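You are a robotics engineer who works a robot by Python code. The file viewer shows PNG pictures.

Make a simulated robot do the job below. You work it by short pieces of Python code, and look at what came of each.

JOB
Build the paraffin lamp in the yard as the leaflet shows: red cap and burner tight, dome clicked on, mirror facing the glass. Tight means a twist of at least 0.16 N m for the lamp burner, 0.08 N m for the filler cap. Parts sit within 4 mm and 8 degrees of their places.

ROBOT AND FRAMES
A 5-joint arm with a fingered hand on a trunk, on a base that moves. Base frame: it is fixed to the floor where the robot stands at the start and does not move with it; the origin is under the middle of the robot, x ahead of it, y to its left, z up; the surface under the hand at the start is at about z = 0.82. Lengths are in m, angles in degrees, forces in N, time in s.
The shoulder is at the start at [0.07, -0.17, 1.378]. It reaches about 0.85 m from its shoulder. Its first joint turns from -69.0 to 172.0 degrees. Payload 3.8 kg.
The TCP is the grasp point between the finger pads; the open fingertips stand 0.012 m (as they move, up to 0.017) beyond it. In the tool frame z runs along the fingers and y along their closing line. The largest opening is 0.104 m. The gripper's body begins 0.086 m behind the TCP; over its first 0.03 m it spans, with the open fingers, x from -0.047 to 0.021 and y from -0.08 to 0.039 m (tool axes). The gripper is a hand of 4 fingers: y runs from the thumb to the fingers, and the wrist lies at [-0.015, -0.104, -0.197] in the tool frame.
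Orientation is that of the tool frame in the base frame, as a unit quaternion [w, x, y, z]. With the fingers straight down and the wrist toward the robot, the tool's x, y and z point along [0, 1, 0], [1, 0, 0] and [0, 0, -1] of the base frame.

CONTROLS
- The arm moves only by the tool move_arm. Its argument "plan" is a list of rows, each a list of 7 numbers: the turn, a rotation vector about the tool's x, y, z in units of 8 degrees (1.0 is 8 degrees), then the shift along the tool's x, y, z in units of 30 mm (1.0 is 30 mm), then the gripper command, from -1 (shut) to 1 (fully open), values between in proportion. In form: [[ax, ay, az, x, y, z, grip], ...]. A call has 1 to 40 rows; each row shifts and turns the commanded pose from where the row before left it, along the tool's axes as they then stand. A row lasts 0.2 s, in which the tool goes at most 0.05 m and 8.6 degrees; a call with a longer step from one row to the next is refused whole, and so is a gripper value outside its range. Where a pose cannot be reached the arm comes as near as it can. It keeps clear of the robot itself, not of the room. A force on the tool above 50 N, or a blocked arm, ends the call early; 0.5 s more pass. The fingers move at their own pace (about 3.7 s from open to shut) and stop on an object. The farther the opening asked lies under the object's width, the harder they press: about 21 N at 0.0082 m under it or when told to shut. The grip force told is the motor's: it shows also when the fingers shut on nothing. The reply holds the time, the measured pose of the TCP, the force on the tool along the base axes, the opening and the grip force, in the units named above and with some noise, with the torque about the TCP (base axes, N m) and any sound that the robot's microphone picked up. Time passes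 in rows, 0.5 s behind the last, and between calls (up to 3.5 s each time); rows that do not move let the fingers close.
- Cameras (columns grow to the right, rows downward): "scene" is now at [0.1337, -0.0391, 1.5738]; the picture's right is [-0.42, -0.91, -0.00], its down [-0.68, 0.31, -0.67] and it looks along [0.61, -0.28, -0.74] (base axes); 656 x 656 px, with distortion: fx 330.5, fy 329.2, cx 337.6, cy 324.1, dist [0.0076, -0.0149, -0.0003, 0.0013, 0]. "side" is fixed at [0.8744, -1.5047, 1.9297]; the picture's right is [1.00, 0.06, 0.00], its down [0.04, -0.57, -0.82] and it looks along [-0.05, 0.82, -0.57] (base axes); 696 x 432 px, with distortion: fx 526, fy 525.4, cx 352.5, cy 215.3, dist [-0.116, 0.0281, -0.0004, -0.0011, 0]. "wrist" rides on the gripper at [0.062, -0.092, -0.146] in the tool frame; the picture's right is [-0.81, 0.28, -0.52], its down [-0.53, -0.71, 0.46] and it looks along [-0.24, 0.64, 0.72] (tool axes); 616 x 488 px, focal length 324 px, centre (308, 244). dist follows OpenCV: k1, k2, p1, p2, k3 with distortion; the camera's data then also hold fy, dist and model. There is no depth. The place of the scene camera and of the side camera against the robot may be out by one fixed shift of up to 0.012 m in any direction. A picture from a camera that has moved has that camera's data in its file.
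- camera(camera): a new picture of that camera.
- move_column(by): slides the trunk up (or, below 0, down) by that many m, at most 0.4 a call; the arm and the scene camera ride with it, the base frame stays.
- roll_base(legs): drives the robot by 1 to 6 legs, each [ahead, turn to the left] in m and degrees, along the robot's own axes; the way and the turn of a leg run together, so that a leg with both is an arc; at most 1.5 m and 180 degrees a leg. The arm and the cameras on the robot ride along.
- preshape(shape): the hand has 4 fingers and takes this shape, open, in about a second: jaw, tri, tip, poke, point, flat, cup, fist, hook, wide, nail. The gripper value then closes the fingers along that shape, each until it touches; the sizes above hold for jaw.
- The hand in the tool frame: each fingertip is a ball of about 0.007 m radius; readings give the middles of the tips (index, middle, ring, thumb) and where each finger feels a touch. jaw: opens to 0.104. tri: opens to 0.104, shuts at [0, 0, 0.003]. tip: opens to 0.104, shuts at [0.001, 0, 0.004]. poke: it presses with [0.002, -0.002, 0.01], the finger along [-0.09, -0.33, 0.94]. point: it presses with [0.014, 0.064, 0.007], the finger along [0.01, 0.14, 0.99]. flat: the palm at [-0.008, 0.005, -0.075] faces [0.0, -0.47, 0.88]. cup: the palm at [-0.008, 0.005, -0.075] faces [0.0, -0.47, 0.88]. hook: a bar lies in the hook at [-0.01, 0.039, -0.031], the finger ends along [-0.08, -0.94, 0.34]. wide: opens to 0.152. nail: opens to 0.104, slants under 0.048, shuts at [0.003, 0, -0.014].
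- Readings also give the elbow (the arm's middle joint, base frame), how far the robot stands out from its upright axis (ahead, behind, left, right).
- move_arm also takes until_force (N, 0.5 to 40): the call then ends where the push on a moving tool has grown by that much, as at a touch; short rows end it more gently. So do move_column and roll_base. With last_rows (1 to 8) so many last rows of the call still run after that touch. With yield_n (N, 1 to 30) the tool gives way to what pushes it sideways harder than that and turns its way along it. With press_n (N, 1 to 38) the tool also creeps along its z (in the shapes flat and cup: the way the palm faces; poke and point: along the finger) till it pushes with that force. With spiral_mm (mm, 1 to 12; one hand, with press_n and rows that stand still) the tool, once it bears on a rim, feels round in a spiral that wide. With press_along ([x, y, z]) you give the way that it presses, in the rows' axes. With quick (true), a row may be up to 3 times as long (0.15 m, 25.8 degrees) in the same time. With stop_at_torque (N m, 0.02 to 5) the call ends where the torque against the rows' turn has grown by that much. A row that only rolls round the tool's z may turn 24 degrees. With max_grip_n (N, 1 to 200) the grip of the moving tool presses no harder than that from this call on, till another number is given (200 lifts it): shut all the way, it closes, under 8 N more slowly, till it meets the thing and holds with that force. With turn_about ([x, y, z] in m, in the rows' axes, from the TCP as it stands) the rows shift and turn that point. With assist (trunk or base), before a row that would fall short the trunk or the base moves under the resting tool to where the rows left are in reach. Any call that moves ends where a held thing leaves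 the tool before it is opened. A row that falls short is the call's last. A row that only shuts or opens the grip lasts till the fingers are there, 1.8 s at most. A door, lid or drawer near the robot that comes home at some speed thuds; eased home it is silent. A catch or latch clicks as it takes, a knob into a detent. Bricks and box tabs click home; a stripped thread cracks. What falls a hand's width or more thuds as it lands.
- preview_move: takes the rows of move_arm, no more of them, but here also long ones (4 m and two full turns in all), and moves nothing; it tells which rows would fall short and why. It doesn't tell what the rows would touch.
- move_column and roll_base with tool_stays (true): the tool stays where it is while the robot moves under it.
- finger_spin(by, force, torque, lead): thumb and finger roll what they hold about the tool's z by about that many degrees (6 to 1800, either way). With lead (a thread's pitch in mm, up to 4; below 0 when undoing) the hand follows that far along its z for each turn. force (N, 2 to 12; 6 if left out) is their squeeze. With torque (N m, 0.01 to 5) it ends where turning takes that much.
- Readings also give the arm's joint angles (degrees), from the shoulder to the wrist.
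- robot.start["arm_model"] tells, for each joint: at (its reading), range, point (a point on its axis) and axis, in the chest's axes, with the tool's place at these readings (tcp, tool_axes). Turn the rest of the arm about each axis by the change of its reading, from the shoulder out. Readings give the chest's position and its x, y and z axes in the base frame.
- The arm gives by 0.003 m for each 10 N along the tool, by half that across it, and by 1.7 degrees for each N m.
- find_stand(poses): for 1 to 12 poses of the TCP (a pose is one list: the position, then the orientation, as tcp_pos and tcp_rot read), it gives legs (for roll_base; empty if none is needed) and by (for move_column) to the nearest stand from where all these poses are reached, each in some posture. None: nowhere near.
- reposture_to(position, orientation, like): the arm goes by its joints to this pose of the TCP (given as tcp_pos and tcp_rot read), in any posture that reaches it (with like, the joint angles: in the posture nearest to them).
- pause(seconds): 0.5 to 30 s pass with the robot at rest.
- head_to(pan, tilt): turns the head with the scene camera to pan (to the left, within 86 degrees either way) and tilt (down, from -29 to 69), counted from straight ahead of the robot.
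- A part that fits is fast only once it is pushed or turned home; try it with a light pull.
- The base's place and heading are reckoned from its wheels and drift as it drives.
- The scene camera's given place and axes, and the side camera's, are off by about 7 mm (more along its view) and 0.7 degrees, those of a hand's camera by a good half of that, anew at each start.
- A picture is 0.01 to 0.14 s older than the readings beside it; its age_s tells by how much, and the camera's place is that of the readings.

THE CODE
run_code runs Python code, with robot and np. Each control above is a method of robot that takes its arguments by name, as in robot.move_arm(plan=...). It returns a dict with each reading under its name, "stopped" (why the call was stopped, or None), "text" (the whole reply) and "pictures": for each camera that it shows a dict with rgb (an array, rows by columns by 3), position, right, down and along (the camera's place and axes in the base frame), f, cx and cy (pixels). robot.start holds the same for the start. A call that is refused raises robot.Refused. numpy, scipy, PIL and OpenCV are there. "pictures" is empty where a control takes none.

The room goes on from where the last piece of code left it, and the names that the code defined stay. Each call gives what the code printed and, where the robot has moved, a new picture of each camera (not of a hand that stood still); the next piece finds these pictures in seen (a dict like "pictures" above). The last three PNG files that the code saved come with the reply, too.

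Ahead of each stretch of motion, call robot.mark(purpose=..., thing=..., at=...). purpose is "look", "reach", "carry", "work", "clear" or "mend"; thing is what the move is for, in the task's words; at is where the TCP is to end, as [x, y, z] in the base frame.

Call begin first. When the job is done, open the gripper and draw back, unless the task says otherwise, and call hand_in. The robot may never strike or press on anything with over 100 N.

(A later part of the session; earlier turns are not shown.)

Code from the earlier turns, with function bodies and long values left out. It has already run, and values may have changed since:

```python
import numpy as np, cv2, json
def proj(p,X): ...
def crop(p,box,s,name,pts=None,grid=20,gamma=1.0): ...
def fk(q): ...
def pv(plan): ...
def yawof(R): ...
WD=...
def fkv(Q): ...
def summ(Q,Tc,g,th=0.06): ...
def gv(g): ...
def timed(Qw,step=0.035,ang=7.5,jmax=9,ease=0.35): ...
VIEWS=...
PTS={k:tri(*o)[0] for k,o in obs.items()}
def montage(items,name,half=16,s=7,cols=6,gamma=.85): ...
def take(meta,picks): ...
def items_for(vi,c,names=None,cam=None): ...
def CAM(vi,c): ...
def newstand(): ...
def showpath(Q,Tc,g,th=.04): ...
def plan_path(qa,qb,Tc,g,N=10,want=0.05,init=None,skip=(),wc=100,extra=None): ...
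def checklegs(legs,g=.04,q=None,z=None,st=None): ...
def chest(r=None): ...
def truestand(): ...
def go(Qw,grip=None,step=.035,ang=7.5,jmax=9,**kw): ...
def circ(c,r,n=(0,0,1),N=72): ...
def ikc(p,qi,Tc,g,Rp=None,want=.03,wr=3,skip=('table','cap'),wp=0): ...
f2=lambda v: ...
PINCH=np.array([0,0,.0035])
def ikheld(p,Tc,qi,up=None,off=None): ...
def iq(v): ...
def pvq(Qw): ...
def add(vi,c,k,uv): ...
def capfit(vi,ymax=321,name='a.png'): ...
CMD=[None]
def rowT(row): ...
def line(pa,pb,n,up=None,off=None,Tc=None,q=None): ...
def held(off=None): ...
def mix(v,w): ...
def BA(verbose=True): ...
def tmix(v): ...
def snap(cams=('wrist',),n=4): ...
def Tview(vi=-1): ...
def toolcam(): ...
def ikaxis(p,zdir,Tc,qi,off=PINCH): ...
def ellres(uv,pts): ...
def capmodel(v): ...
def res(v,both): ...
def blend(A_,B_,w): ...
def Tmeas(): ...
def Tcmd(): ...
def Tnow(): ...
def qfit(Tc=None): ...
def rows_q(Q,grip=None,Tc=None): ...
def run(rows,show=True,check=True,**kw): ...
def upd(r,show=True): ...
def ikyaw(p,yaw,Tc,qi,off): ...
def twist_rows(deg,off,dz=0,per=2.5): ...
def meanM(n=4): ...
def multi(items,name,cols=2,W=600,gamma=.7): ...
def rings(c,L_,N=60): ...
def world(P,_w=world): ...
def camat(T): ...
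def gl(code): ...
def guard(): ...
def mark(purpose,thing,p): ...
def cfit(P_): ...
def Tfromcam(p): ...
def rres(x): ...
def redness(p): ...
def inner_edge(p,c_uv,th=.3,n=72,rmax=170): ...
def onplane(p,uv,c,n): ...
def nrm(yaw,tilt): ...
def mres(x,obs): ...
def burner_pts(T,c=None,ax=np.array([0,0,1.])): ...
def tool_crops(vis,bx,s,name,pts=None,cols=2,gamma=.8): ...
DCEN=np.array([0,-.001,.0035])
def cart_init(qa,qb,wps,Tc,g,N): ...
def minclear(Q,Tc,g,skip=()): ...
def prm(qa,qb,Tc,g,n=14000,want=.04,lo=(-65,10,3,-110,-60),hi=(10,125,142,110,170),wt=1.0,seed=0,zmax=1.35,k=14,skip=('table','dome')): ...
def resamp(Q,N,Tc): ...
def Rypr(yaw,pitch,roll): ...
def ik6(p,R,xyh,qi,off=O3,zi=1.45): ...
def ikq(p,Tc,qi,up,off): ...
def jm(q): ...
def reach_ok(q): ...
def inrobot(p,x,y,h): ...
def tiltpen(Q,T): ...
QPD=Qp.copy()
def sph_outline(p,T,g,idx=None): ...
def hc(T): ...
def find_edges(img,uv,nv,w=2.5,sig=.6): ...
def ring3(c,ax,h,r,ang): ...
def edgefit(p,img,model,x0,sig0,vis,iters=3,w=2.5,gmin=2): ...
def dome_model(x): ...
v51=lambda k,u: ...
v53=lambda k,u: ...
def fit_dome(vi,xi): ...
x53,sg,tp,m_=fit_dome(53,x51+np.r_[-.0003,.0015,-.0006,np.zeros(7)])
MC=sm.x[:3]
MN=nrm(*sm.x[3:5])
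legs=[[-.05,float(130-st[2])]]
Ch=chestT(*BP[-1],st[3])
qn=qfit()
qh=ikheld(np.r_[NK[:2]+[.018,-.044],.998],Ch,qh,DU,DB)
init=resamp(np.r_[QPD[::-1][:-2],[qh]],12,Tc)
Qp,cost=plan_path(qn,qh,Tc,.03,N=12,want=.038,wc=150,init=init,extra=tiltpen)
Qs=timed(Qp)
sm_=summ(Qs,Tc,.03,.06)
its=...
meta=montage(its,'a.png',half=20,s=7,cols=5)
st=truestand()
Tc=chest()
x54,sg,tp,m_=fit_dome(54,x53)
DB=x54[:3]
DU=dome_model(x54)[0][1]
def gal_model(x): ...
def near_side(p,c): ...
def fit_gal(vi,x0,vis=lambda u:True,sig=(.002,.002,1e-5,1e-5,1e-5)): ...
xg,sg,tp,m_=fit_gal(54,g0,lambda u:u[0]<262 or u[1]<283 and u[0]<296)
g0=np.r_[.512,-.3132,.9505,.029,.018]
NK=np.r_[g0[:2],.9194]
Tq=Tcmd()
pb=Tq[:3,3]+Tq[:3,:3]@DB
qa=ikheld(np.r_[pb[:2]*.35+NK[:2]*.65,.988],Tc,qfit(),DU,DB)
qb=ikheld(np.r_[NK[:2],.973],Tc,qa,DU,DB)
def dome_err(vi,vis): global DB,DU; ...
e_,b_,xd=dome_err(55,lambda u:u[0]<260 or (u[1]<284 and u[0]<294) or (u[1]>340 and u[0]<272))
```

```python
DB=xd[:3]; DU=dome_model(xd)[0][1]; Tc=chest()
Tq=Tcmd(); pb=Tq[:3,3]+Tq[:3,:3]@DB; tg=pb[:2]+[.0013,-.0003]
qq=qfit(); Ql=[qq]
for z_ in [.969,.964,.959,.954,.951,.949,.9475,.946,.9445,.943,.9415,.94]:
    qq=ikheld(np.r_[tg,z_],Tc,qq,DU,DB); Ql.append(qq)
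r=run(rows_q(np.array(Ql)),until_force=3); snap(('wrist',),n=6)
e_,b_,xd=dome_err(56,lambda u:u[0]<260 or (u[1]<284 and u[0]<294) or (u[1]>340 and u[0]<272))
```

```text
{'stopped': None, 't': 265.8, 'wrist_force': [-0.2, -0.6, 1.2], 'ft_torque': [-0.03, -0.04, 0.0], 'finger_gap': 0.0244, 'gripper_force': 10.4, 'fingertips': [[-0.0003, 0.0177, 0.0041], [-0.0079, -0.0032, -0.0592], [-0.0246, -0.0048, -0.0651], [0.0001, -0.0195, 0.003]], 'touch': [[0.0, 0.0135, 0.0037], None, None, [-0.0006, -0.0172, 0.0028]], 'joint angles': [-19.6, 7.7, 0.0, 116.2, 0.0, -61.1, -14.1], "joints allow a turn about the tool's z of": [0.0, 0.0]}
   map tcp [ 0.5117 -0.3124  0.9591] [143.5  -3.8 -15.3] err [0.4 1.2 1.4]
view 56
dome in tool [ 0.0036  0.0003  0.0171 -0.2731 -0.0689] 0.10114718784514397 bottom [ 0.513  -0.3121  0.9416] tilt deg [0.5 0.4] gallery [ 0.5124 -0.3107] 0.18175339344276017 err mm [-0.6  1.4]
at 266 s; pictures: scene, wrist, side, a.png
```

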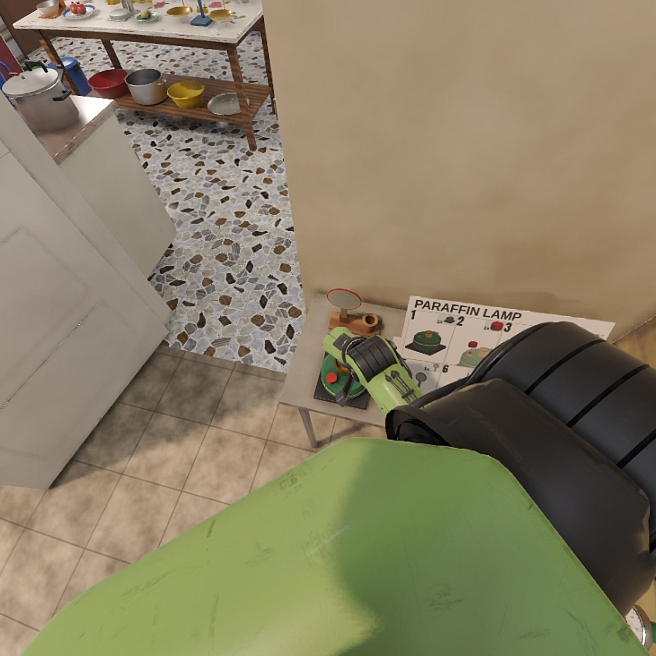

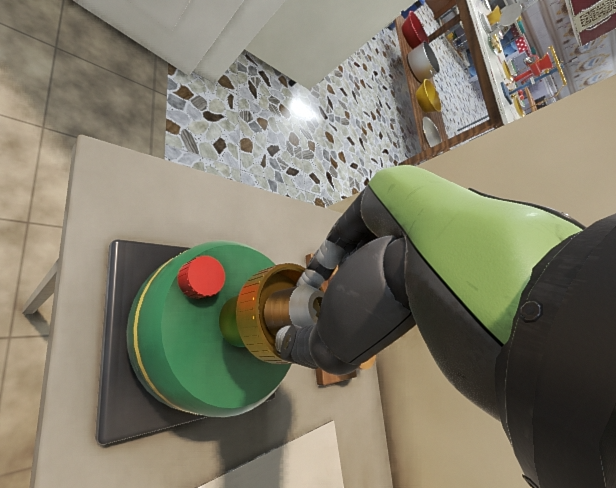

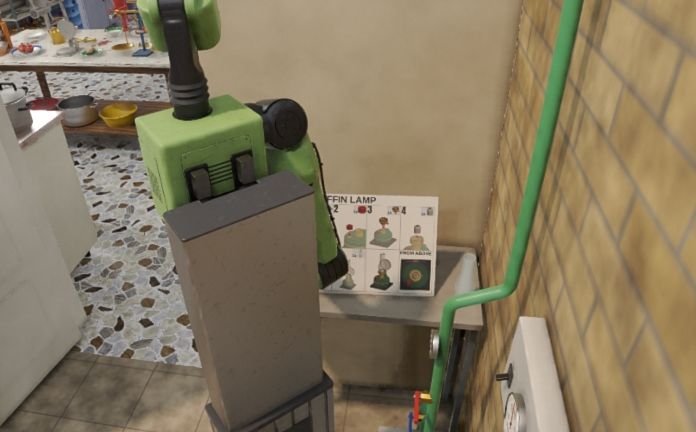

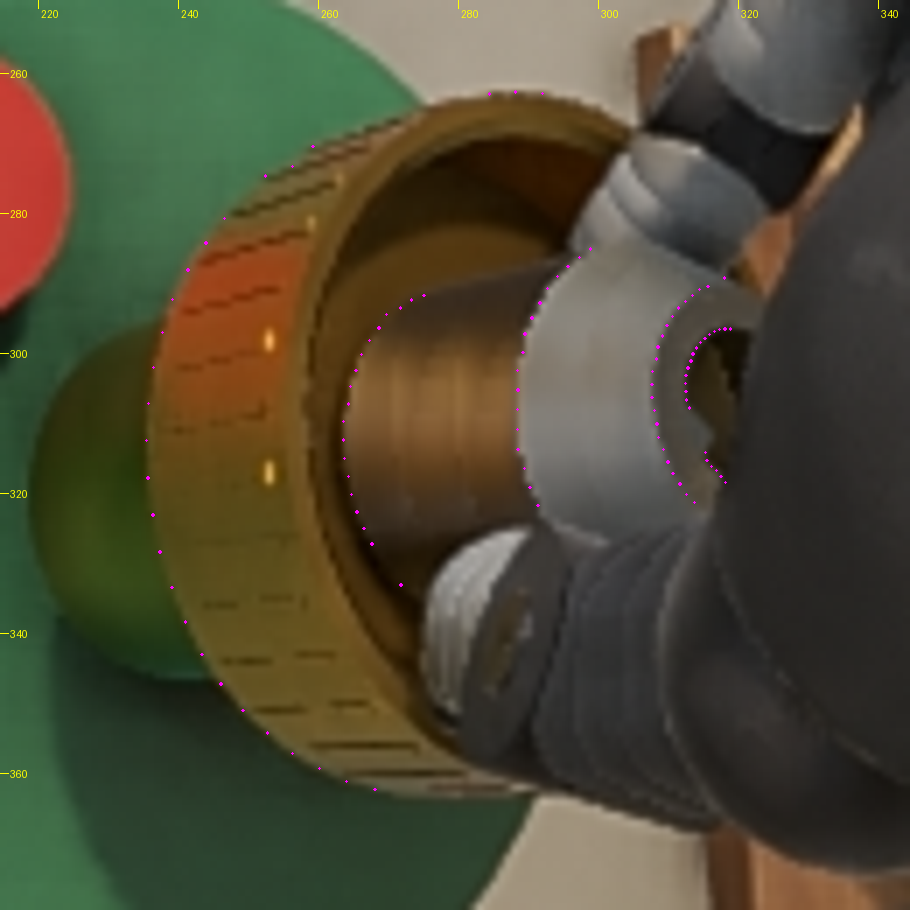

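```python
guard(); Tc=chest(); qn=qfit(); Tq=Tcmd()
ax=(Tq[:3,3]+Tq[:3,:3]@DB)[:2]+[-.0002,.0004]; print(ax)
TIPS=np.array([0,-.0003,.0115]); UPP=Rypr(130,-3,0)[2]
p_=Tq[:3,3]+Tq[:3,:3]@PINCH
qa=ikheld(p_+[0,0,.0015],Tc,qn,DU,PINCH); qb=ikheld(p_+[0,0,.008],Tc,qa,DU,PINCH)
qc=ikheld(p_+[0,0,.02],Tc,qb,Rypr(130,-3,-7)[2],PINCH); qe=ikheld(np.r_[ax,.979],Tc,qc,UPP,TIPS)
showpath([qn,qa,qb,qc,qe],Tc,.03,.0)
mark('work','dome',np.r_[ax,.982])
Qs=np.r_[[qn,qn],timed(np.array([qn,qa,qb,qc,qe]),step=.012)[1:]]
rws=rows_q(Qs,gv(.036)); rws[0]=[0,0,0,0,0,0,gv(.031)]; rws[1][6]=gv(.032); rws+=[[0,0,0,0,0,0,-1]]
r=run(rws); snap(('wrist',),n=6)
pc=CAM(57,'wrist'); Tv=Tfromcam(pc)
xg,sg,tp,m2=fit_gal(57,g0,lambda u:u[0]<260 or (u[1]<284 and u[0]<294) or (u[1]>345 and u[0]<272)); print(xg)
def dome_on(c,zb): return rings(c,[(zb,.0144),(zb+.0219,.0144),(zb+.032,.0095)],N=30)
crop(pc,(195,250,335,390),7,'a.png',proj(pc,dome_on(xg,.9416))); print(Tv[:3,3]+Tv[:3,:3]@TIPS)
```

```text
[ 0.5128 -0.3123]
[-20.   8. 116. -61. -14.] [ 0.511 -0.313  0.958] [143.7  -3.9 -15.3] {'tank': (-0.022, 24)}
[-20.   8. 116. -61. -14.] [ 0.511 -0.313  0.96 ] [143.7  -4.  -15.3] {'tank': (-0.02, 24)}
[-20.   8. 118. -63. -14.] [ 0.511 -0.313  0.966] [143.6  -4.  -15.3] {'tank': (-0.014, 24)}
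[-19.  10. 120. -67.   4.] [ 0.512 -0.313  0.978] [129.5  -3.   -7. ] {'tank': (-0.002, 24)}
[-19.  12. 122. -70.  20.] [ 0.512 -0.312  0.99 ] [117.2  -3.   -0. ] {}
{'stopped': None, 't': 270.0, 'wrist_force': [0.0, 0.2, 0.1], 'ft_torque': [0.02, 0.01, -0.03], 'finger_gap': 0.0, 'gripper_force': 3.2, 'fingertips': [[0.002, 0.004, 0.0039], [-0.0079, -0.0042, -0.049], [-0.0246, -0.0068, -0.0581], [0.0002, -0.0048, 0.0028]], 'joint angles': [-18.9, 11.5, 0.0, 121.9, 0.0, -70.1, 19.4], "joints allow a turn about the tool's z of": [0.0, 0.0]}
   map tcp [ 0.5126 -0.3108  0.9907] [117.6  -2.8  -0.1] err [0.3 0.7 0.2]
view 57
[ 0.5128 -0.3111  0.9505  0.029   0.018 ]
[ 0.513  -0.3116  0.9792]
at 270 s; pictures: scene, wrist, side, a.png
```

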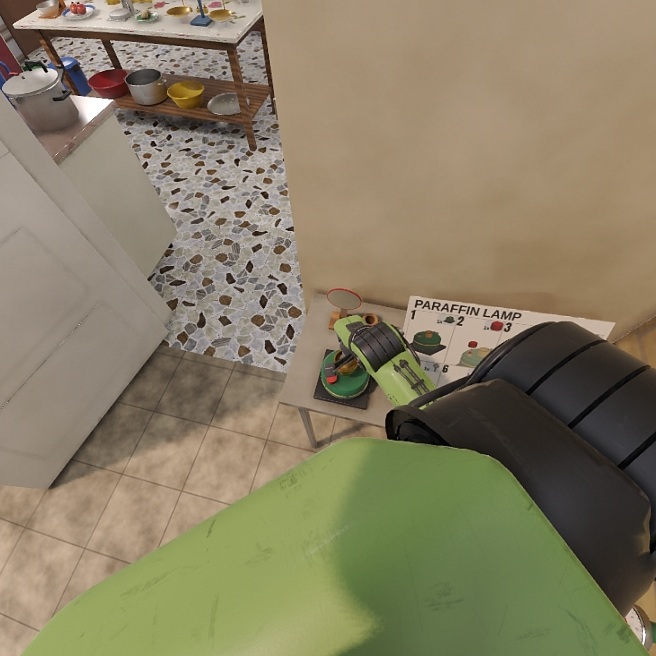

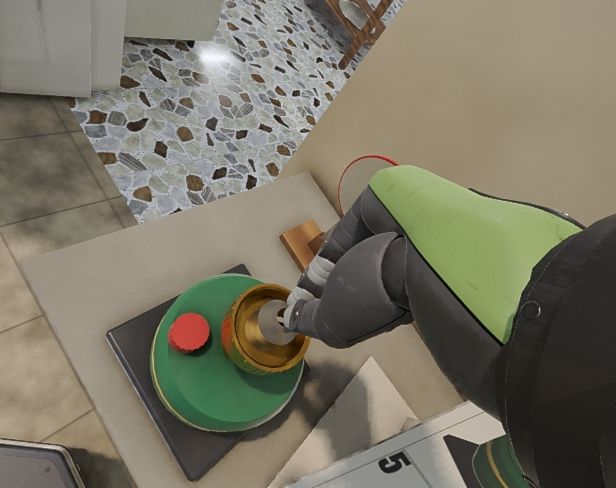

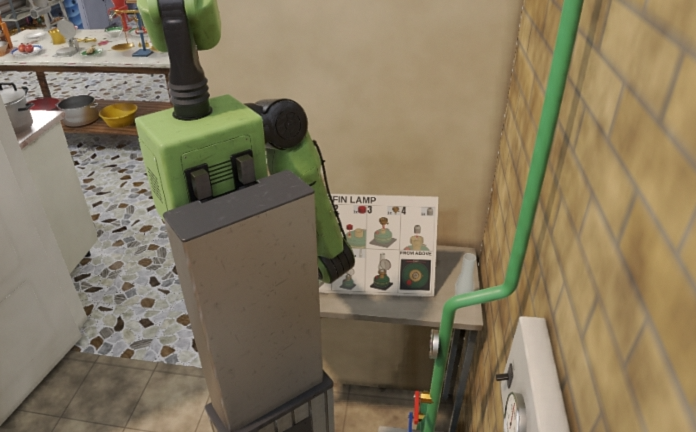

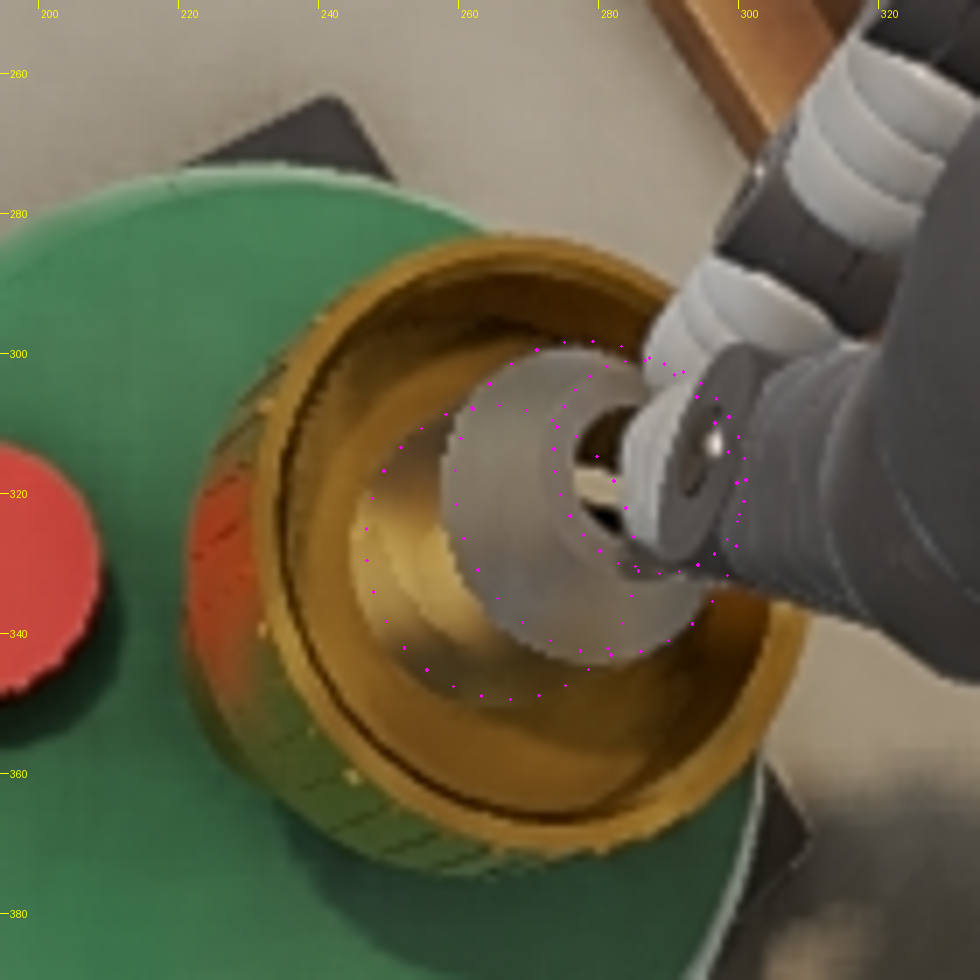

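```python
WD['dome']=None; HELD=[]
mark('work','dome',np.r_[ax,.98])
Tq=Tcmd(); pb=Tq[:3,3]+Tq[:3,:3]@TIPS; qq=qfit(); Ql=[qq]
for z_ in [.976,.973,.9715]+list(np.arange(.9705,.9615,-.001)):
    qq=ikheld(np.r_[pb[:2]+[.0004,.0004],z_],Tc,qq,UPP,TIPS); Ql.append(qq)
r=run(rows_q(np.array(Ql)),until_force=16); print(r['text'][-400:]); print(held(TIPS)); snap(('wrist',),n=6)
pc=CAM(58,'wrist'); Tv=Tfromcam(pc)
xg,sg,tp,m2=fit_gal(58,xg,lambda u:u[0]<260 or (u[1]<280 and u[0]<294) or (u[1]>345 and u[0]<272)); print(xg)
crop(pc,(195,250,335,390),7,'a.png',proj(pc,dome_on(xg,.939)))
```

```text
{'stopped': "stopped in row 13: the force on the tool changed by as much as was asked; the commanded pose now lies on the row's line, as far along as the tool got", 't': 273.1, 'wrist_force': [0.1, 0.7, 0.6], 'ft_torque': [0.0, 0.03, 0.01], 'finger_gap': 0.0, 'gripper_force': 8.7, 'fingertips': [[0.0029, 0.0045, 0.0038], [-0.0078, -0.0031, -0.056], [-0.0249, -0.0042, -0.0644], [-0.0006, -0.0046, 0.0015]], 'joint angles': [-18.9, 11.5, 0.0, 119.8, 0.0, -67.5, 19.2], "joints allow a turn about the tool's z of": [0.0, 0.0], 'heard': 'snap'}
   map tcp [ 0.512  -0.3082  0.9805] [117.9  -2.4  -0.1] err [-0.9  2.5  7.5]
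, y, heading: [0.5955, -0.7374, 128.8]
stands out: [0.417, 0.272, 0.309, 0.309]
chest position: [0.5997, -0.7359, 1.484]
chest axes: [[-0.6223, 0.7828, 0.0001], [-0.7828, -0.6223, 0.0001], [0.0001, 0.0, 1.0]]
head pan, tilt: [-30.0, 60.0]
heard: snap
stopped in row 13: the force on the tool changed by as much as was asked; the commanded pose now lies on the row's line, as far along as the tool got
[ 0.5124 -0.3089  0.969 ]
view 58
[ 0.5136 -0.3121  0.9505  0.029   0.018 ]
at 273 s; pictures: scene, wrist, side, a.png
```

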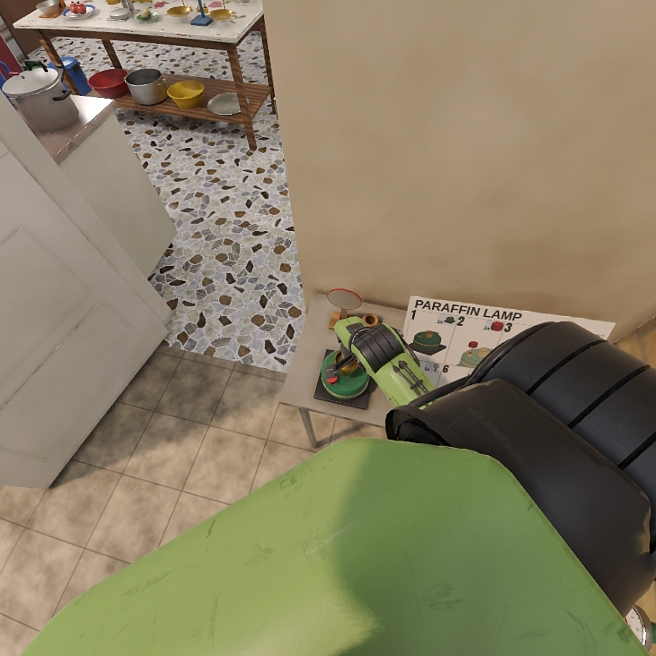

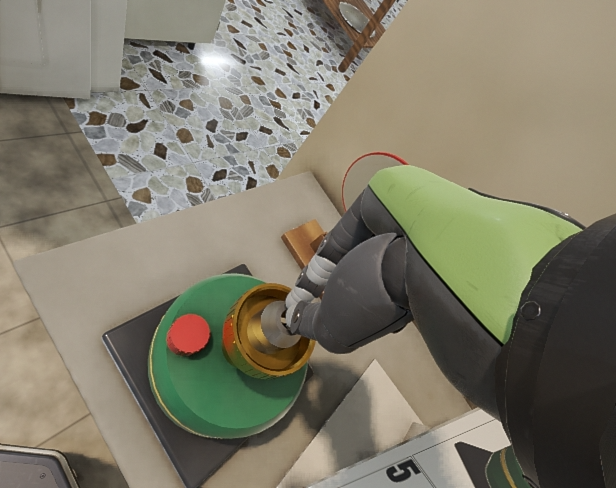

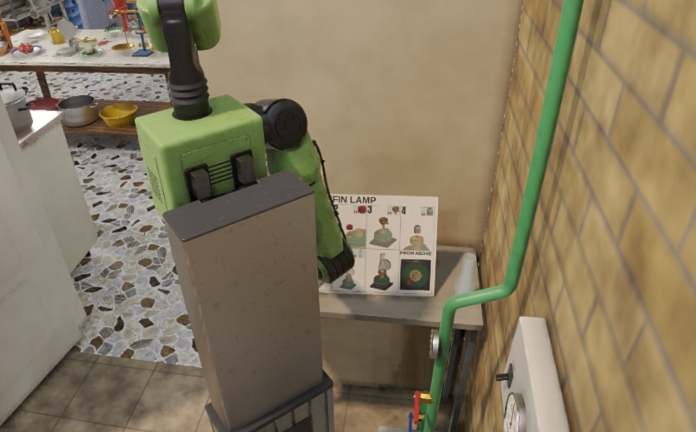

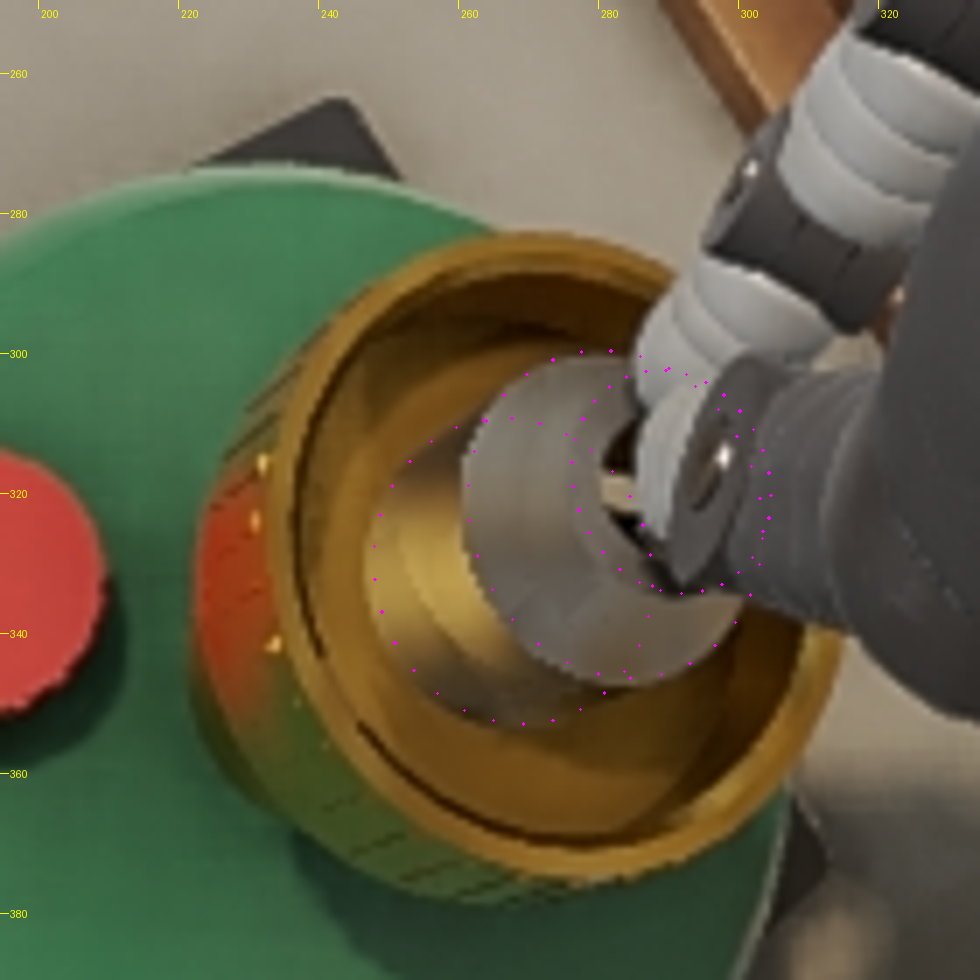

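```python
guard(); mark('work','dome',np.r_[ax,.963])
ax=np.array([.5129,-.3117]); qn=qfit(); pb=held(TIPS)
qa=ikheld(np.r_[ax,pb[2]+.004],Tc,qn,UPP,TIPS)
qb=ikheld(np.r_[ax,.970],Tc,qa,UPP,DCEN); qc=ikheld(np.r_[ax,.963],Tc,qb,UPP,DCEN); qe=ikheld(np.r_[ax,.959],Tc,qc,UPP,DCEN)
rws=rows_q(np.array([qn,qa,qa,qb,qc,qe]),gv(.035)); rws[1]=[0,0,0,0,0,0,gv(.035)]
r=run(rws,until_force=3); print(held(DCEN))
r=run([[0,0,0,0,0,0,-1]],max_grip_n=8)
snap(('wrist',),n=4)
if r['touch'][0] and r['touch'][3]:
    F0=r.get('mean force',r['wrist_force']); Tq=Tcmd(); pb=Tq[:3,3]+Tq[:3,:3]@DCEN; qq=qfit(); Ql=[qq]
    for k_ in range(1,8): qq=ikheld(pb+[0,0,.0005*k_],Tc,qq,Tq[2,:3],DCEN); Ql.append(qq)
    r=run(rows_q(np.array(Ql)),until_force=float(2.5+max(F0[2],0))); print(held(DCEN))
    snap(('wrist',),n=4)
tool_crops([len(VIEWS)-2,len(VIEWS)-1],(215,240,345,380),6,'a.png')
```

```text
{'stopped': "stopped in row 5: the force on the tool changed by as much as was asked; the commanded pose now lies on the row's line, as far along as the tool got", 't': 275.3, 'wrist_force': [-0.9, 1.2, 1.3], 'ft_torque': [0.04, 0.01, 0.01], 'finger_gap': 0.0361, 'gripper_force': 0.1, 'fingertips': [[0.0001, 0.025, 0.0041], [-0.0092, -0.0032, -0.0472], [-0.0246, -0.0075, -0.0564], [-0.0005, -0.0248, 0.0023]], 'touch': [[-0.0006, 0.0259, 0.0102], None, None, None], 'joint angles': [-19.0, 10.8, 0.0, 116.8, 0.0, -64.7, 18.8], "joints allow a turn about the tool's z of": [0.0, 0.0]}
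   map tcp [ 0.5118 -0.3097  0.9642] [118.   -2.8   0.2] err [-0.6  0.4  1.8]
[ 0.5123 -0.3108  0.9608]
{'stopped': None, 't': 280.4, 'wrist_force': [0.2, -0.7, 1.0], 'mean force': [0.04, -0.05, 1.6], 'ft_torque': [0.04, 0.02, 0.01], 'finger_gap': 0.0323, 'gripper_force': 7.7, 'fingertips': [[0.0001, 0.025, 0.0041], [-0.0087, -0.0029, -0.0588], [-0.0247, -0.0044, -0.0646], [0.0003, -0.0211, 0.003]], 'touch': [[-0.003, 0.0262, 0.0105], None, None, [-0.0019, -0.0163, 0.0056]], 'joint angles': [-19.0, 10.8, 0.0, 116.8, 0.0, -64.7, 18.9], "joints allow a turn about the tool's z of": [0.0, 0.0]}
   map tcp [ 0.5118 -0.3099  0.9645] [117.9  -2.8   0.2] err [-0.  -0.1  0.2]
view 59
{'stopped': "stopped in row 7: the force on the tool changed by as much as was asked; the commanded pose now lies on the row's line, as far along as the tool got", 't': 282.9, 'wrist_force': [-0.4, 0.0, -0.5], 'ft_torque': [0.0, 0.04, 0.02], 'finger_gap': 0.0322, 'gripper_force': 8.1, 'fingertips': [[0.0001, 0.025, 0.0041], [-0.0087, -0.0029, -0.0588], [-0.0247, -0.0044, -0.0646], [0.0003, -0.0211, 0.003]], 'touch': [[-0.0036, 0.0274, 0.011], None, None, [-0.0011, -0.016, 0.0045]], 'joint angles': [-18.9, 10.8, 0.0, 116.9, 0.0, -65.0, 18.8], "joints allow a turn about the tool's z of": [0.0, 0.0]}
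   map tcp [ 0.5114 -0.3096  0.9657] [117.8  -3.    0.2] err [-0.8 -0.2 -2.1]
[ 0.5119 -0.3106  0.9622]
view 60
at 283 s; pictures: scene, wrist, side, a.png
```

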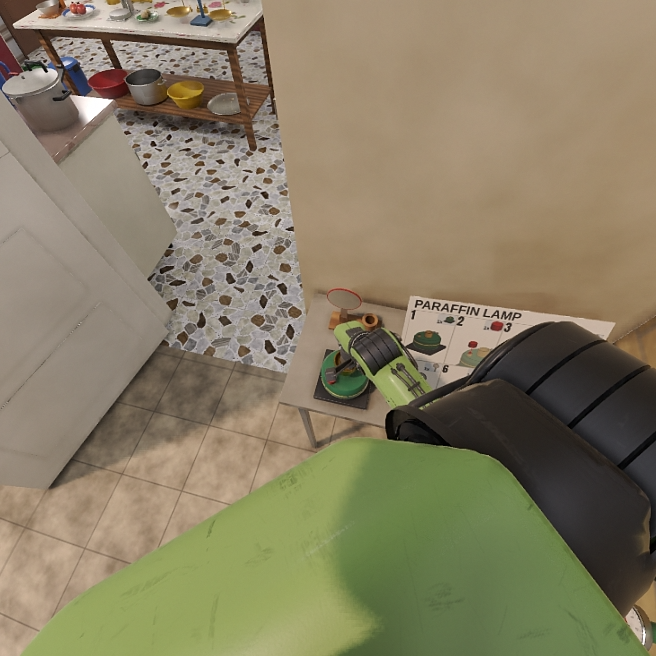

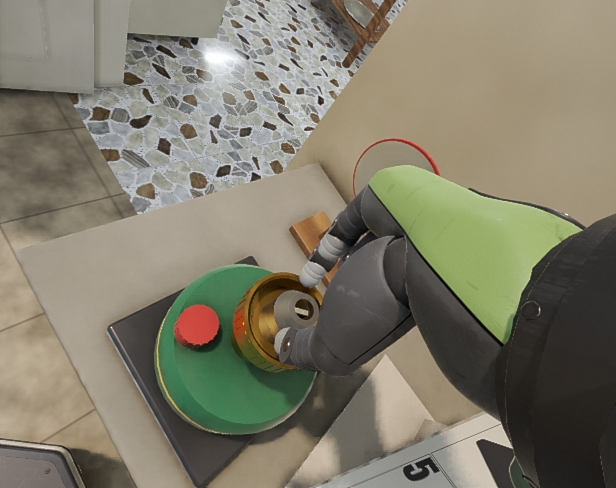

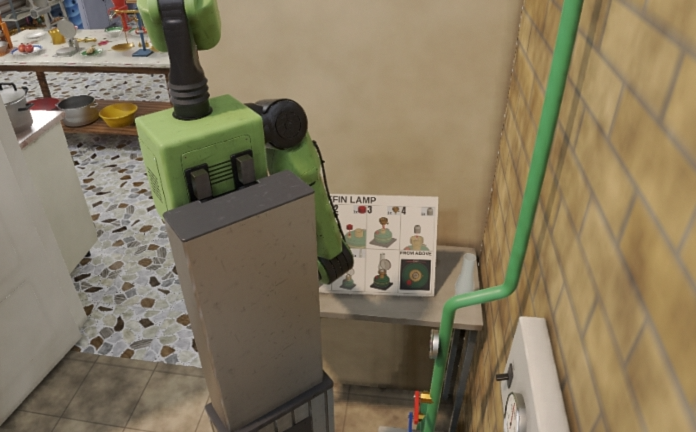

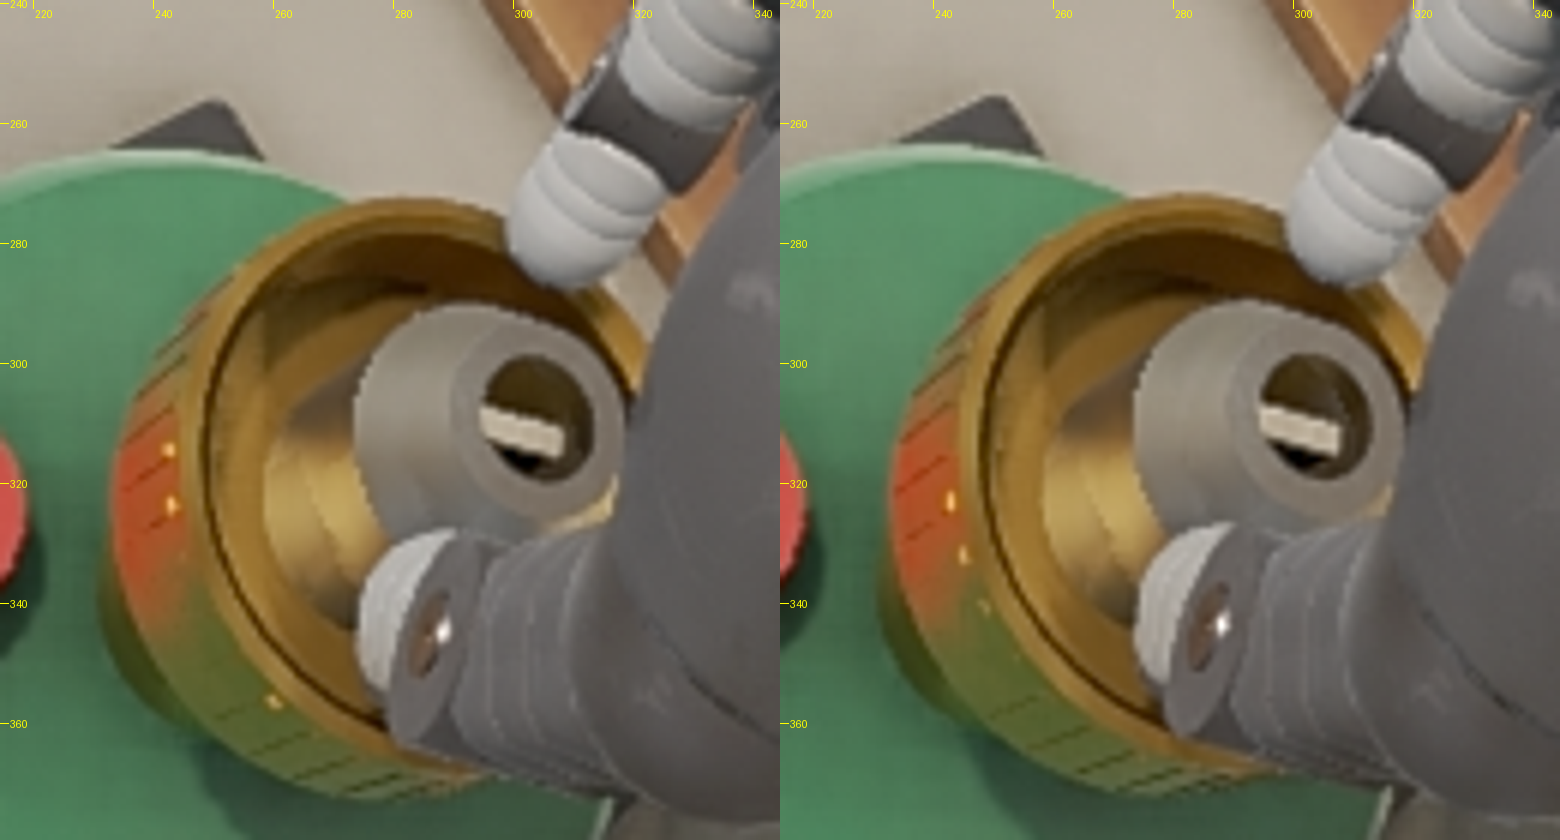

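```python
r=run([[0,0,0,0,-.0012/.03,-.001/.03,-1]]+[[0,0,0,0,0,0,-1]]*5,max_grip_n=9)
snap(('wrist',),n=4)
if r['touch'][0] and r['touch'][3] and r['touch'][0][1]<.018:
    Tq=Tcmd(); pb=Tq[:3,3]+Tq[:3,:3]@DCEN; qq=qfit(); Ql=[qq]
    for k_ in range(1,5): qq=ikheld(pb+[0,0,.0005*k_],Tc,qq,Tq[2,:3],DCEN); Ql.append(qq)
    r=run(rows_q(np.array(Ql))+[[0,0,0,0,0,0,-1]]*3); print(held(DCEN))
    snap(('wrist',),n=4)
tool_crops([len(VIEWS)-2,len(VIEWS)-1],(215,240,345,380),6,'a.png')
```

```text
{'stopped': None, 't': 286.7, 'wrist_force': [-2.1, 1.5, -1.2], 'mean force': [-2.28, 0.98, -1.62], 'ft_torque': [0.0, 0.04, 0.06], 'finger_gap': 0.0315, 'gripper_force': 9.5, 'fingertips': [[-0.0002, 0.0258, 0.004], [-0.0087, -0.0029, -0.0588], [-0.0247, -0.0044, -0.0646], [-0.0002, -0.0196, 0.0029]], 'touch': [[-0.0045, 0.0278, 0.0113], None, None, [-0.0011, -0.015, 0.0052]], 'joint angles': [-19.2, 10.9, 0.0, 117.1, 0.0, -65.0, 18.8], "joints allow a turn about the tool's z of": [0.0, 0.0]}
   map tcp [ 0.5121 -0.3103  0.9656] [117.9  -3.    0.2] err [ 0.2  0.3 -1.1]
view 61
at 287 s; pictures: scene, wrist, side, a.png
```

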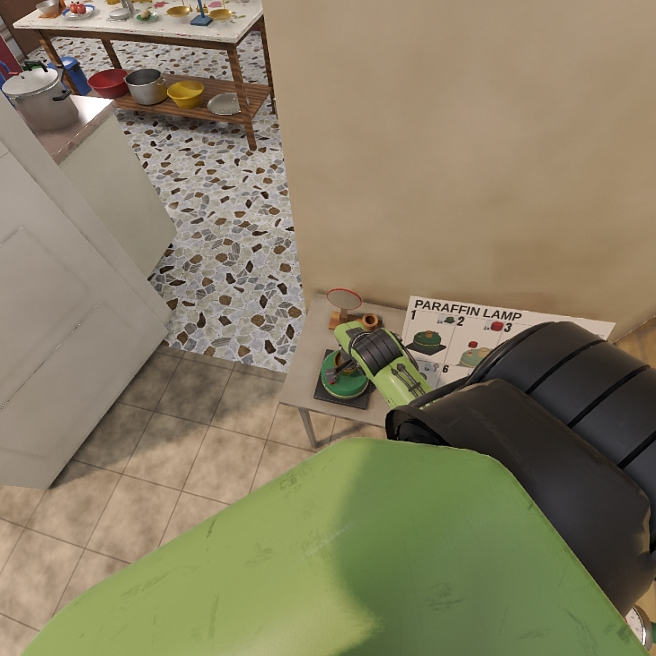

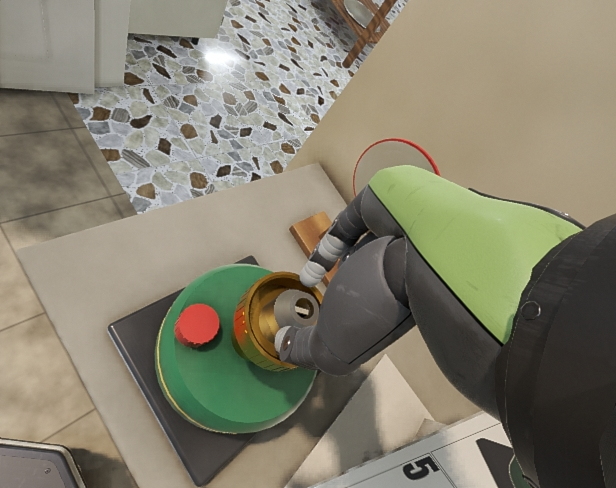

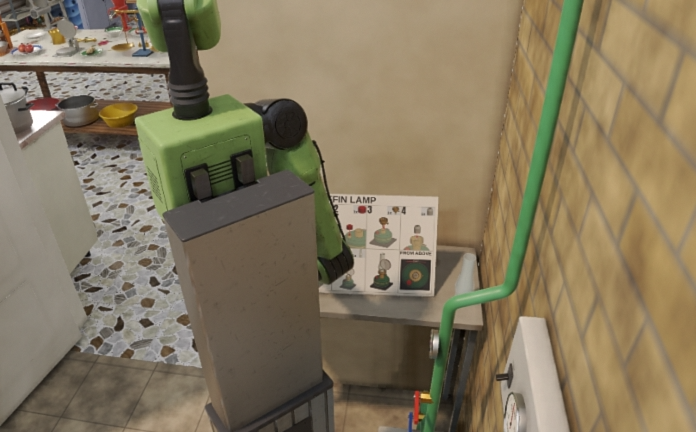

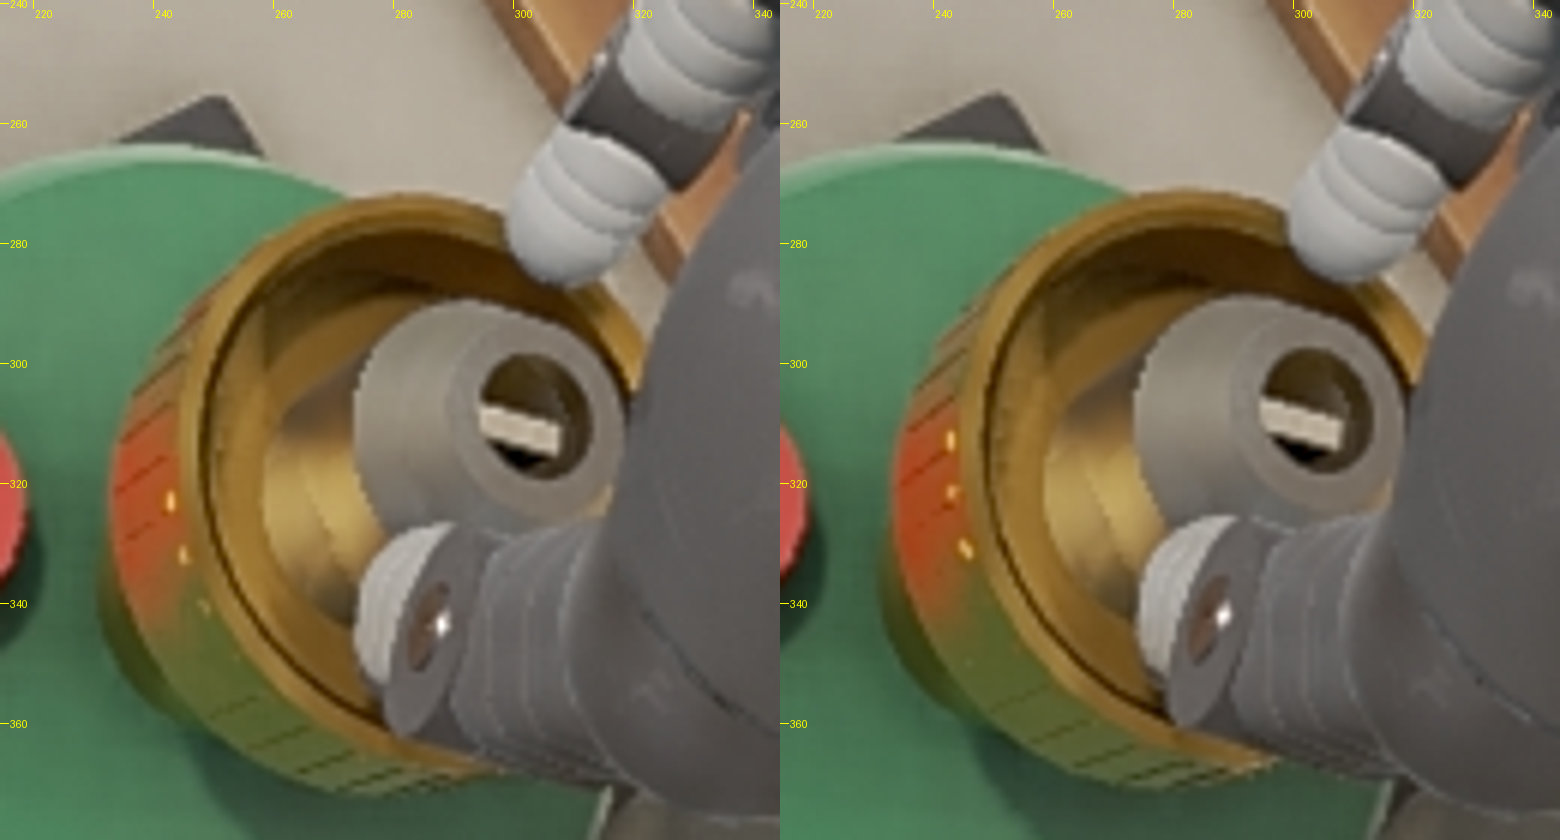

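```python
guard(); Tc=chest(); st=truestand(); print(st)
g0=np.r_[.5125,-.3128,.952,.029,.0185]; WD['ztop']=.952
MP=np.array([.4795,-.1467,.980]); MCEN=np.array([0,-.0005,.0035]); SK_=np.r_[PTS['sock2'][:2],.895]
for ro in (14,15,16,17,18):
    up_=Rypr(87,0,ro)[2]; s_='roll %d '%ro
    for P_ in (MP,MP+[0,0,.03],np.r_[SK_[:2],1.055],np.r_[SK_[:2],1.02]):
        q_=ikheld(P_,Tc,np.array([-5,20,110,-65,55.]),up_,MCEN); s_+=' | %s yaw %.1f'%(q_.round().astype(int),yawof(Tc@fk(q_)))
    print(s_)
MUP=Rypr(87,0,16)[2]; qn=qfit(); pn=held(MCEN)
qa=ikheld(pn+[0,0,.025],Tc,qn,Rypr(87,-2,2)[2],MCEN); qb=ikheld(np.array([.503,-.265,1.022]),Tc,qa,Rypr(87,-1,7)[2],MCEN)
qc=ikheld(np.array([.486,-.18,1.042]),Tc,qb,Rypr(87,0,14)[2],MCEN); qe=ikheld(MP+[0,0,.045],Tc,qc,MUP,MCEN)
Qs=timed(np.array([qn,qa,qb,qc,qe]),step=.03); showpath(Qs,Tc,.036,.05); print(pv(rows_q(Qs)))
```

```text
[  0.5819  -0.7329 130.0954   1.4848]
roll 14  | [  2  18  96 -62  52] yaw 87.9 | [  2  19 101 -69  54] yaw 86.2 | [-13  22 127 -79  58] yaw 89.0 | [-15  21 121 -70  55] yaw 91.5
roll 15  | [  2  18  96 -62  54] yaw 86.9 | [  2  19 101 -68  55] yaw 85.3 | [-14  22 127 -78  59] yaw 88.2 | [-15  21 121 -70  57] yaw 90.6
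roll 16  | [  1  18  96 -61  55] yaw 86.0 | [  2  19 101 -68  57] yaw 84.4 | [-14  22 127 -77  61] yaw 87.3 | [-16  21 121 -69  58] yaw 89.8
roll 17  | [  1  19  96 -61  57] yaw 85.2 | [  1  20 101 -67  58] yaw 83.6 | [-15  23 127 -76  62] yaw 86.6 | [-16  21 121 -68  60] yaw 89.0
roll 18  | [  0  19  96 -60  58] yaw 84.4 | [  1  20 102 -66  60] yaw 82.7 | [-15  23 127 -75  64] yaw 85.8 | [-17  22 121 -67  61] yaw 88.2
[-19.  11. 117. -65.  19.] [ 0.512 -0.311  0.966] [117.8  -3.    0.2] {'tank': (0.002, 8)}
[-19.  11. 119. -66.  20.] [ 0.512 -0.311  0.976] [117.1  -2.4   0.8] {'tank': (0.012, 8)}
[-20.  12. 122. -69.  24.] [ 0.513 -0.31   0.991] [114.2  -2.3   2.1] {'tank': (0.027, 8)}
[-17.  14. 122. -73.  32.] [ 0.514 -0.293  1.003] [108.   -2.9   3.9] {'tank': (0.041, 22)}
[-14.  16. 122. -75.  37.] [ 0.507 -0.272  1.019] [103.5  -1.7   6. ] {}
[-11.  17. 122. -76.  42.] [ 0.498 -0.251  1.035] [99.6  0.   8.7] {}
[ -8.  18. 120. -76.  47.] [ 0.492 -0.225  1.044] [95.   0.8 11.1] {}
[ -4.  19. 116. -76.  52.] [ 0.489 -0.198  1.047] [90.   0.7 13.1] {'mirror': (0.041, 8)}
[ -0.  20. 110. -76.  56.] [ 0.485 -0.171  1.042] [85.4 -0.3 14.5] {'mirror': (0.029, 8)}
[  1.  20. 106. -73.  57.] [ 0.482 -0.154  1.034] [84.  -0.1 15.6] {'mirror': (0.025, 8)}
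[  2.  20. 104. -71.  58.] [ 0.481 -0.146  1.028] [83.5  0.  16. ] {'mirror': (0.026, 8)}
every row is in reach
at 289 s; pictures: scene, wrist, side
```

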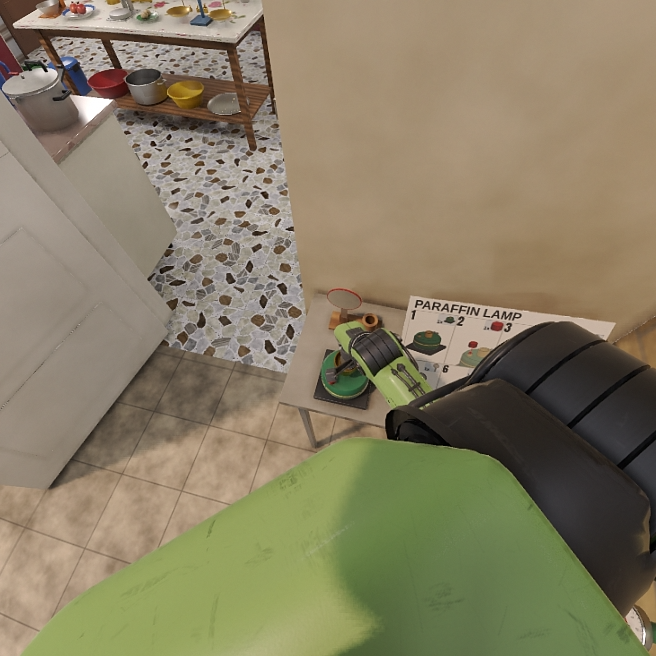

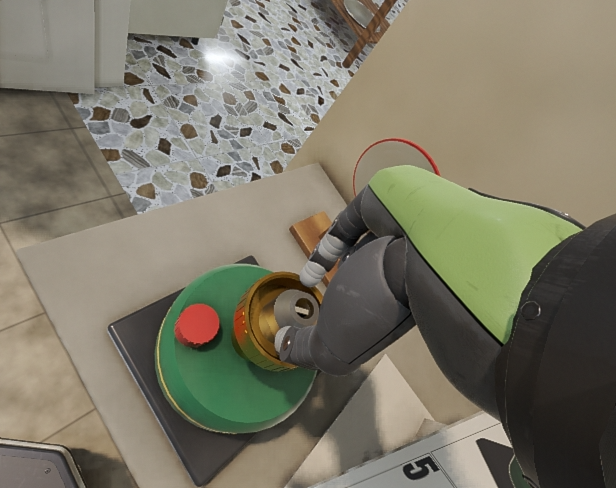

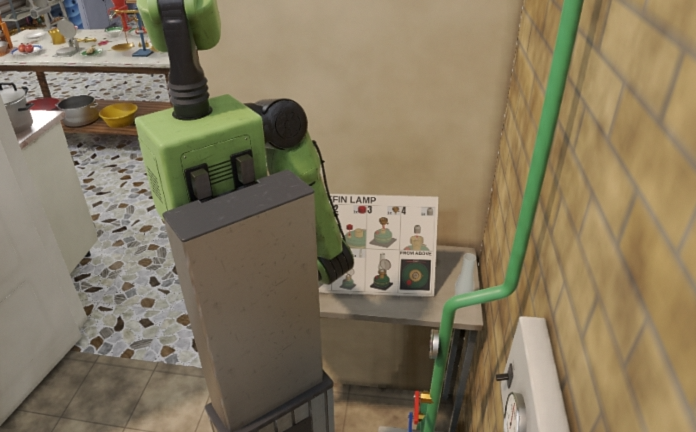

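```python
mark('clear','dome',(Tc@fk(qa))[:3,3])
r=run([[0,0,0,0,0,0,gv(.038)]])
mark('reach','mirror',MP)
r=run(rows_q(Qs,gv(.038))); snap(('scene','wrist'),n=6)
vi=len(VIEWS)-1; pc=CAM(vi,'wrist')
multi([(vi,'wrist',MC-[0,0,.02],130,circ(MC,.0441,MN,40)),(vi,'scene',NK+[0,.05,0],60,None)],'a.png',W=800)
```

```text
{'stopped': None, 't': 290.7, 'wrist_force': [0.3, 0.1, -0.8], 'mean force': [-0.8, 0.57, -0.72], 'ft_torque': [-0.03, 0.02, 0.0], 'finger_gap': 0.0355, 'gripper_force': 0.1, 'fingertips': [[0.0001, 0.027, 0.0055], [-0.0085, -0.0029, -0.047], [-0.0253, -0.0063, -0.0551], [0.0, -0.0273, 0.0028]], 'joint angles': [-19.2, 11.0, 0.0, 117.2, 0.0, -65.2, 19.0], "joints allow a turn about the tool's z of": [0.0, 0.0]}
   map tcp [ 0.5127 -0.3106  0.9657] [117.8  -3.    0.1] err [ 0.7 -0.1 -0.7]
{'stopped': None, 't': 293.2, 'wrist_force': [-1.2, 0.5, 0.5], 'ft_torque': [0.03, 0.02, 0.0], 'finger_gap': 0.0361, 'gripper_force': 0.0, 'fingertips': [[0.0, 0.0256, 0.0034], [-0.0085, -0.0029, -0.047], [-0.0253, -0.0063, -0.0551], [0.0, -0.0273, 0.0028]], 'joint angles': [2.1, 20.0, 0.0, 104.1, 0.0, -71.2, 57.5], "joints allow a turn about the tool's z of": [0.0, 0.0]}
   map tcp [ 0.481  -0.1468  1.0287] [83.5 -0.  16. ] err [ 0.6 -0.5  0.3]
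view 62
at 293 s; pictures: scene, wrist, side, a.png
```

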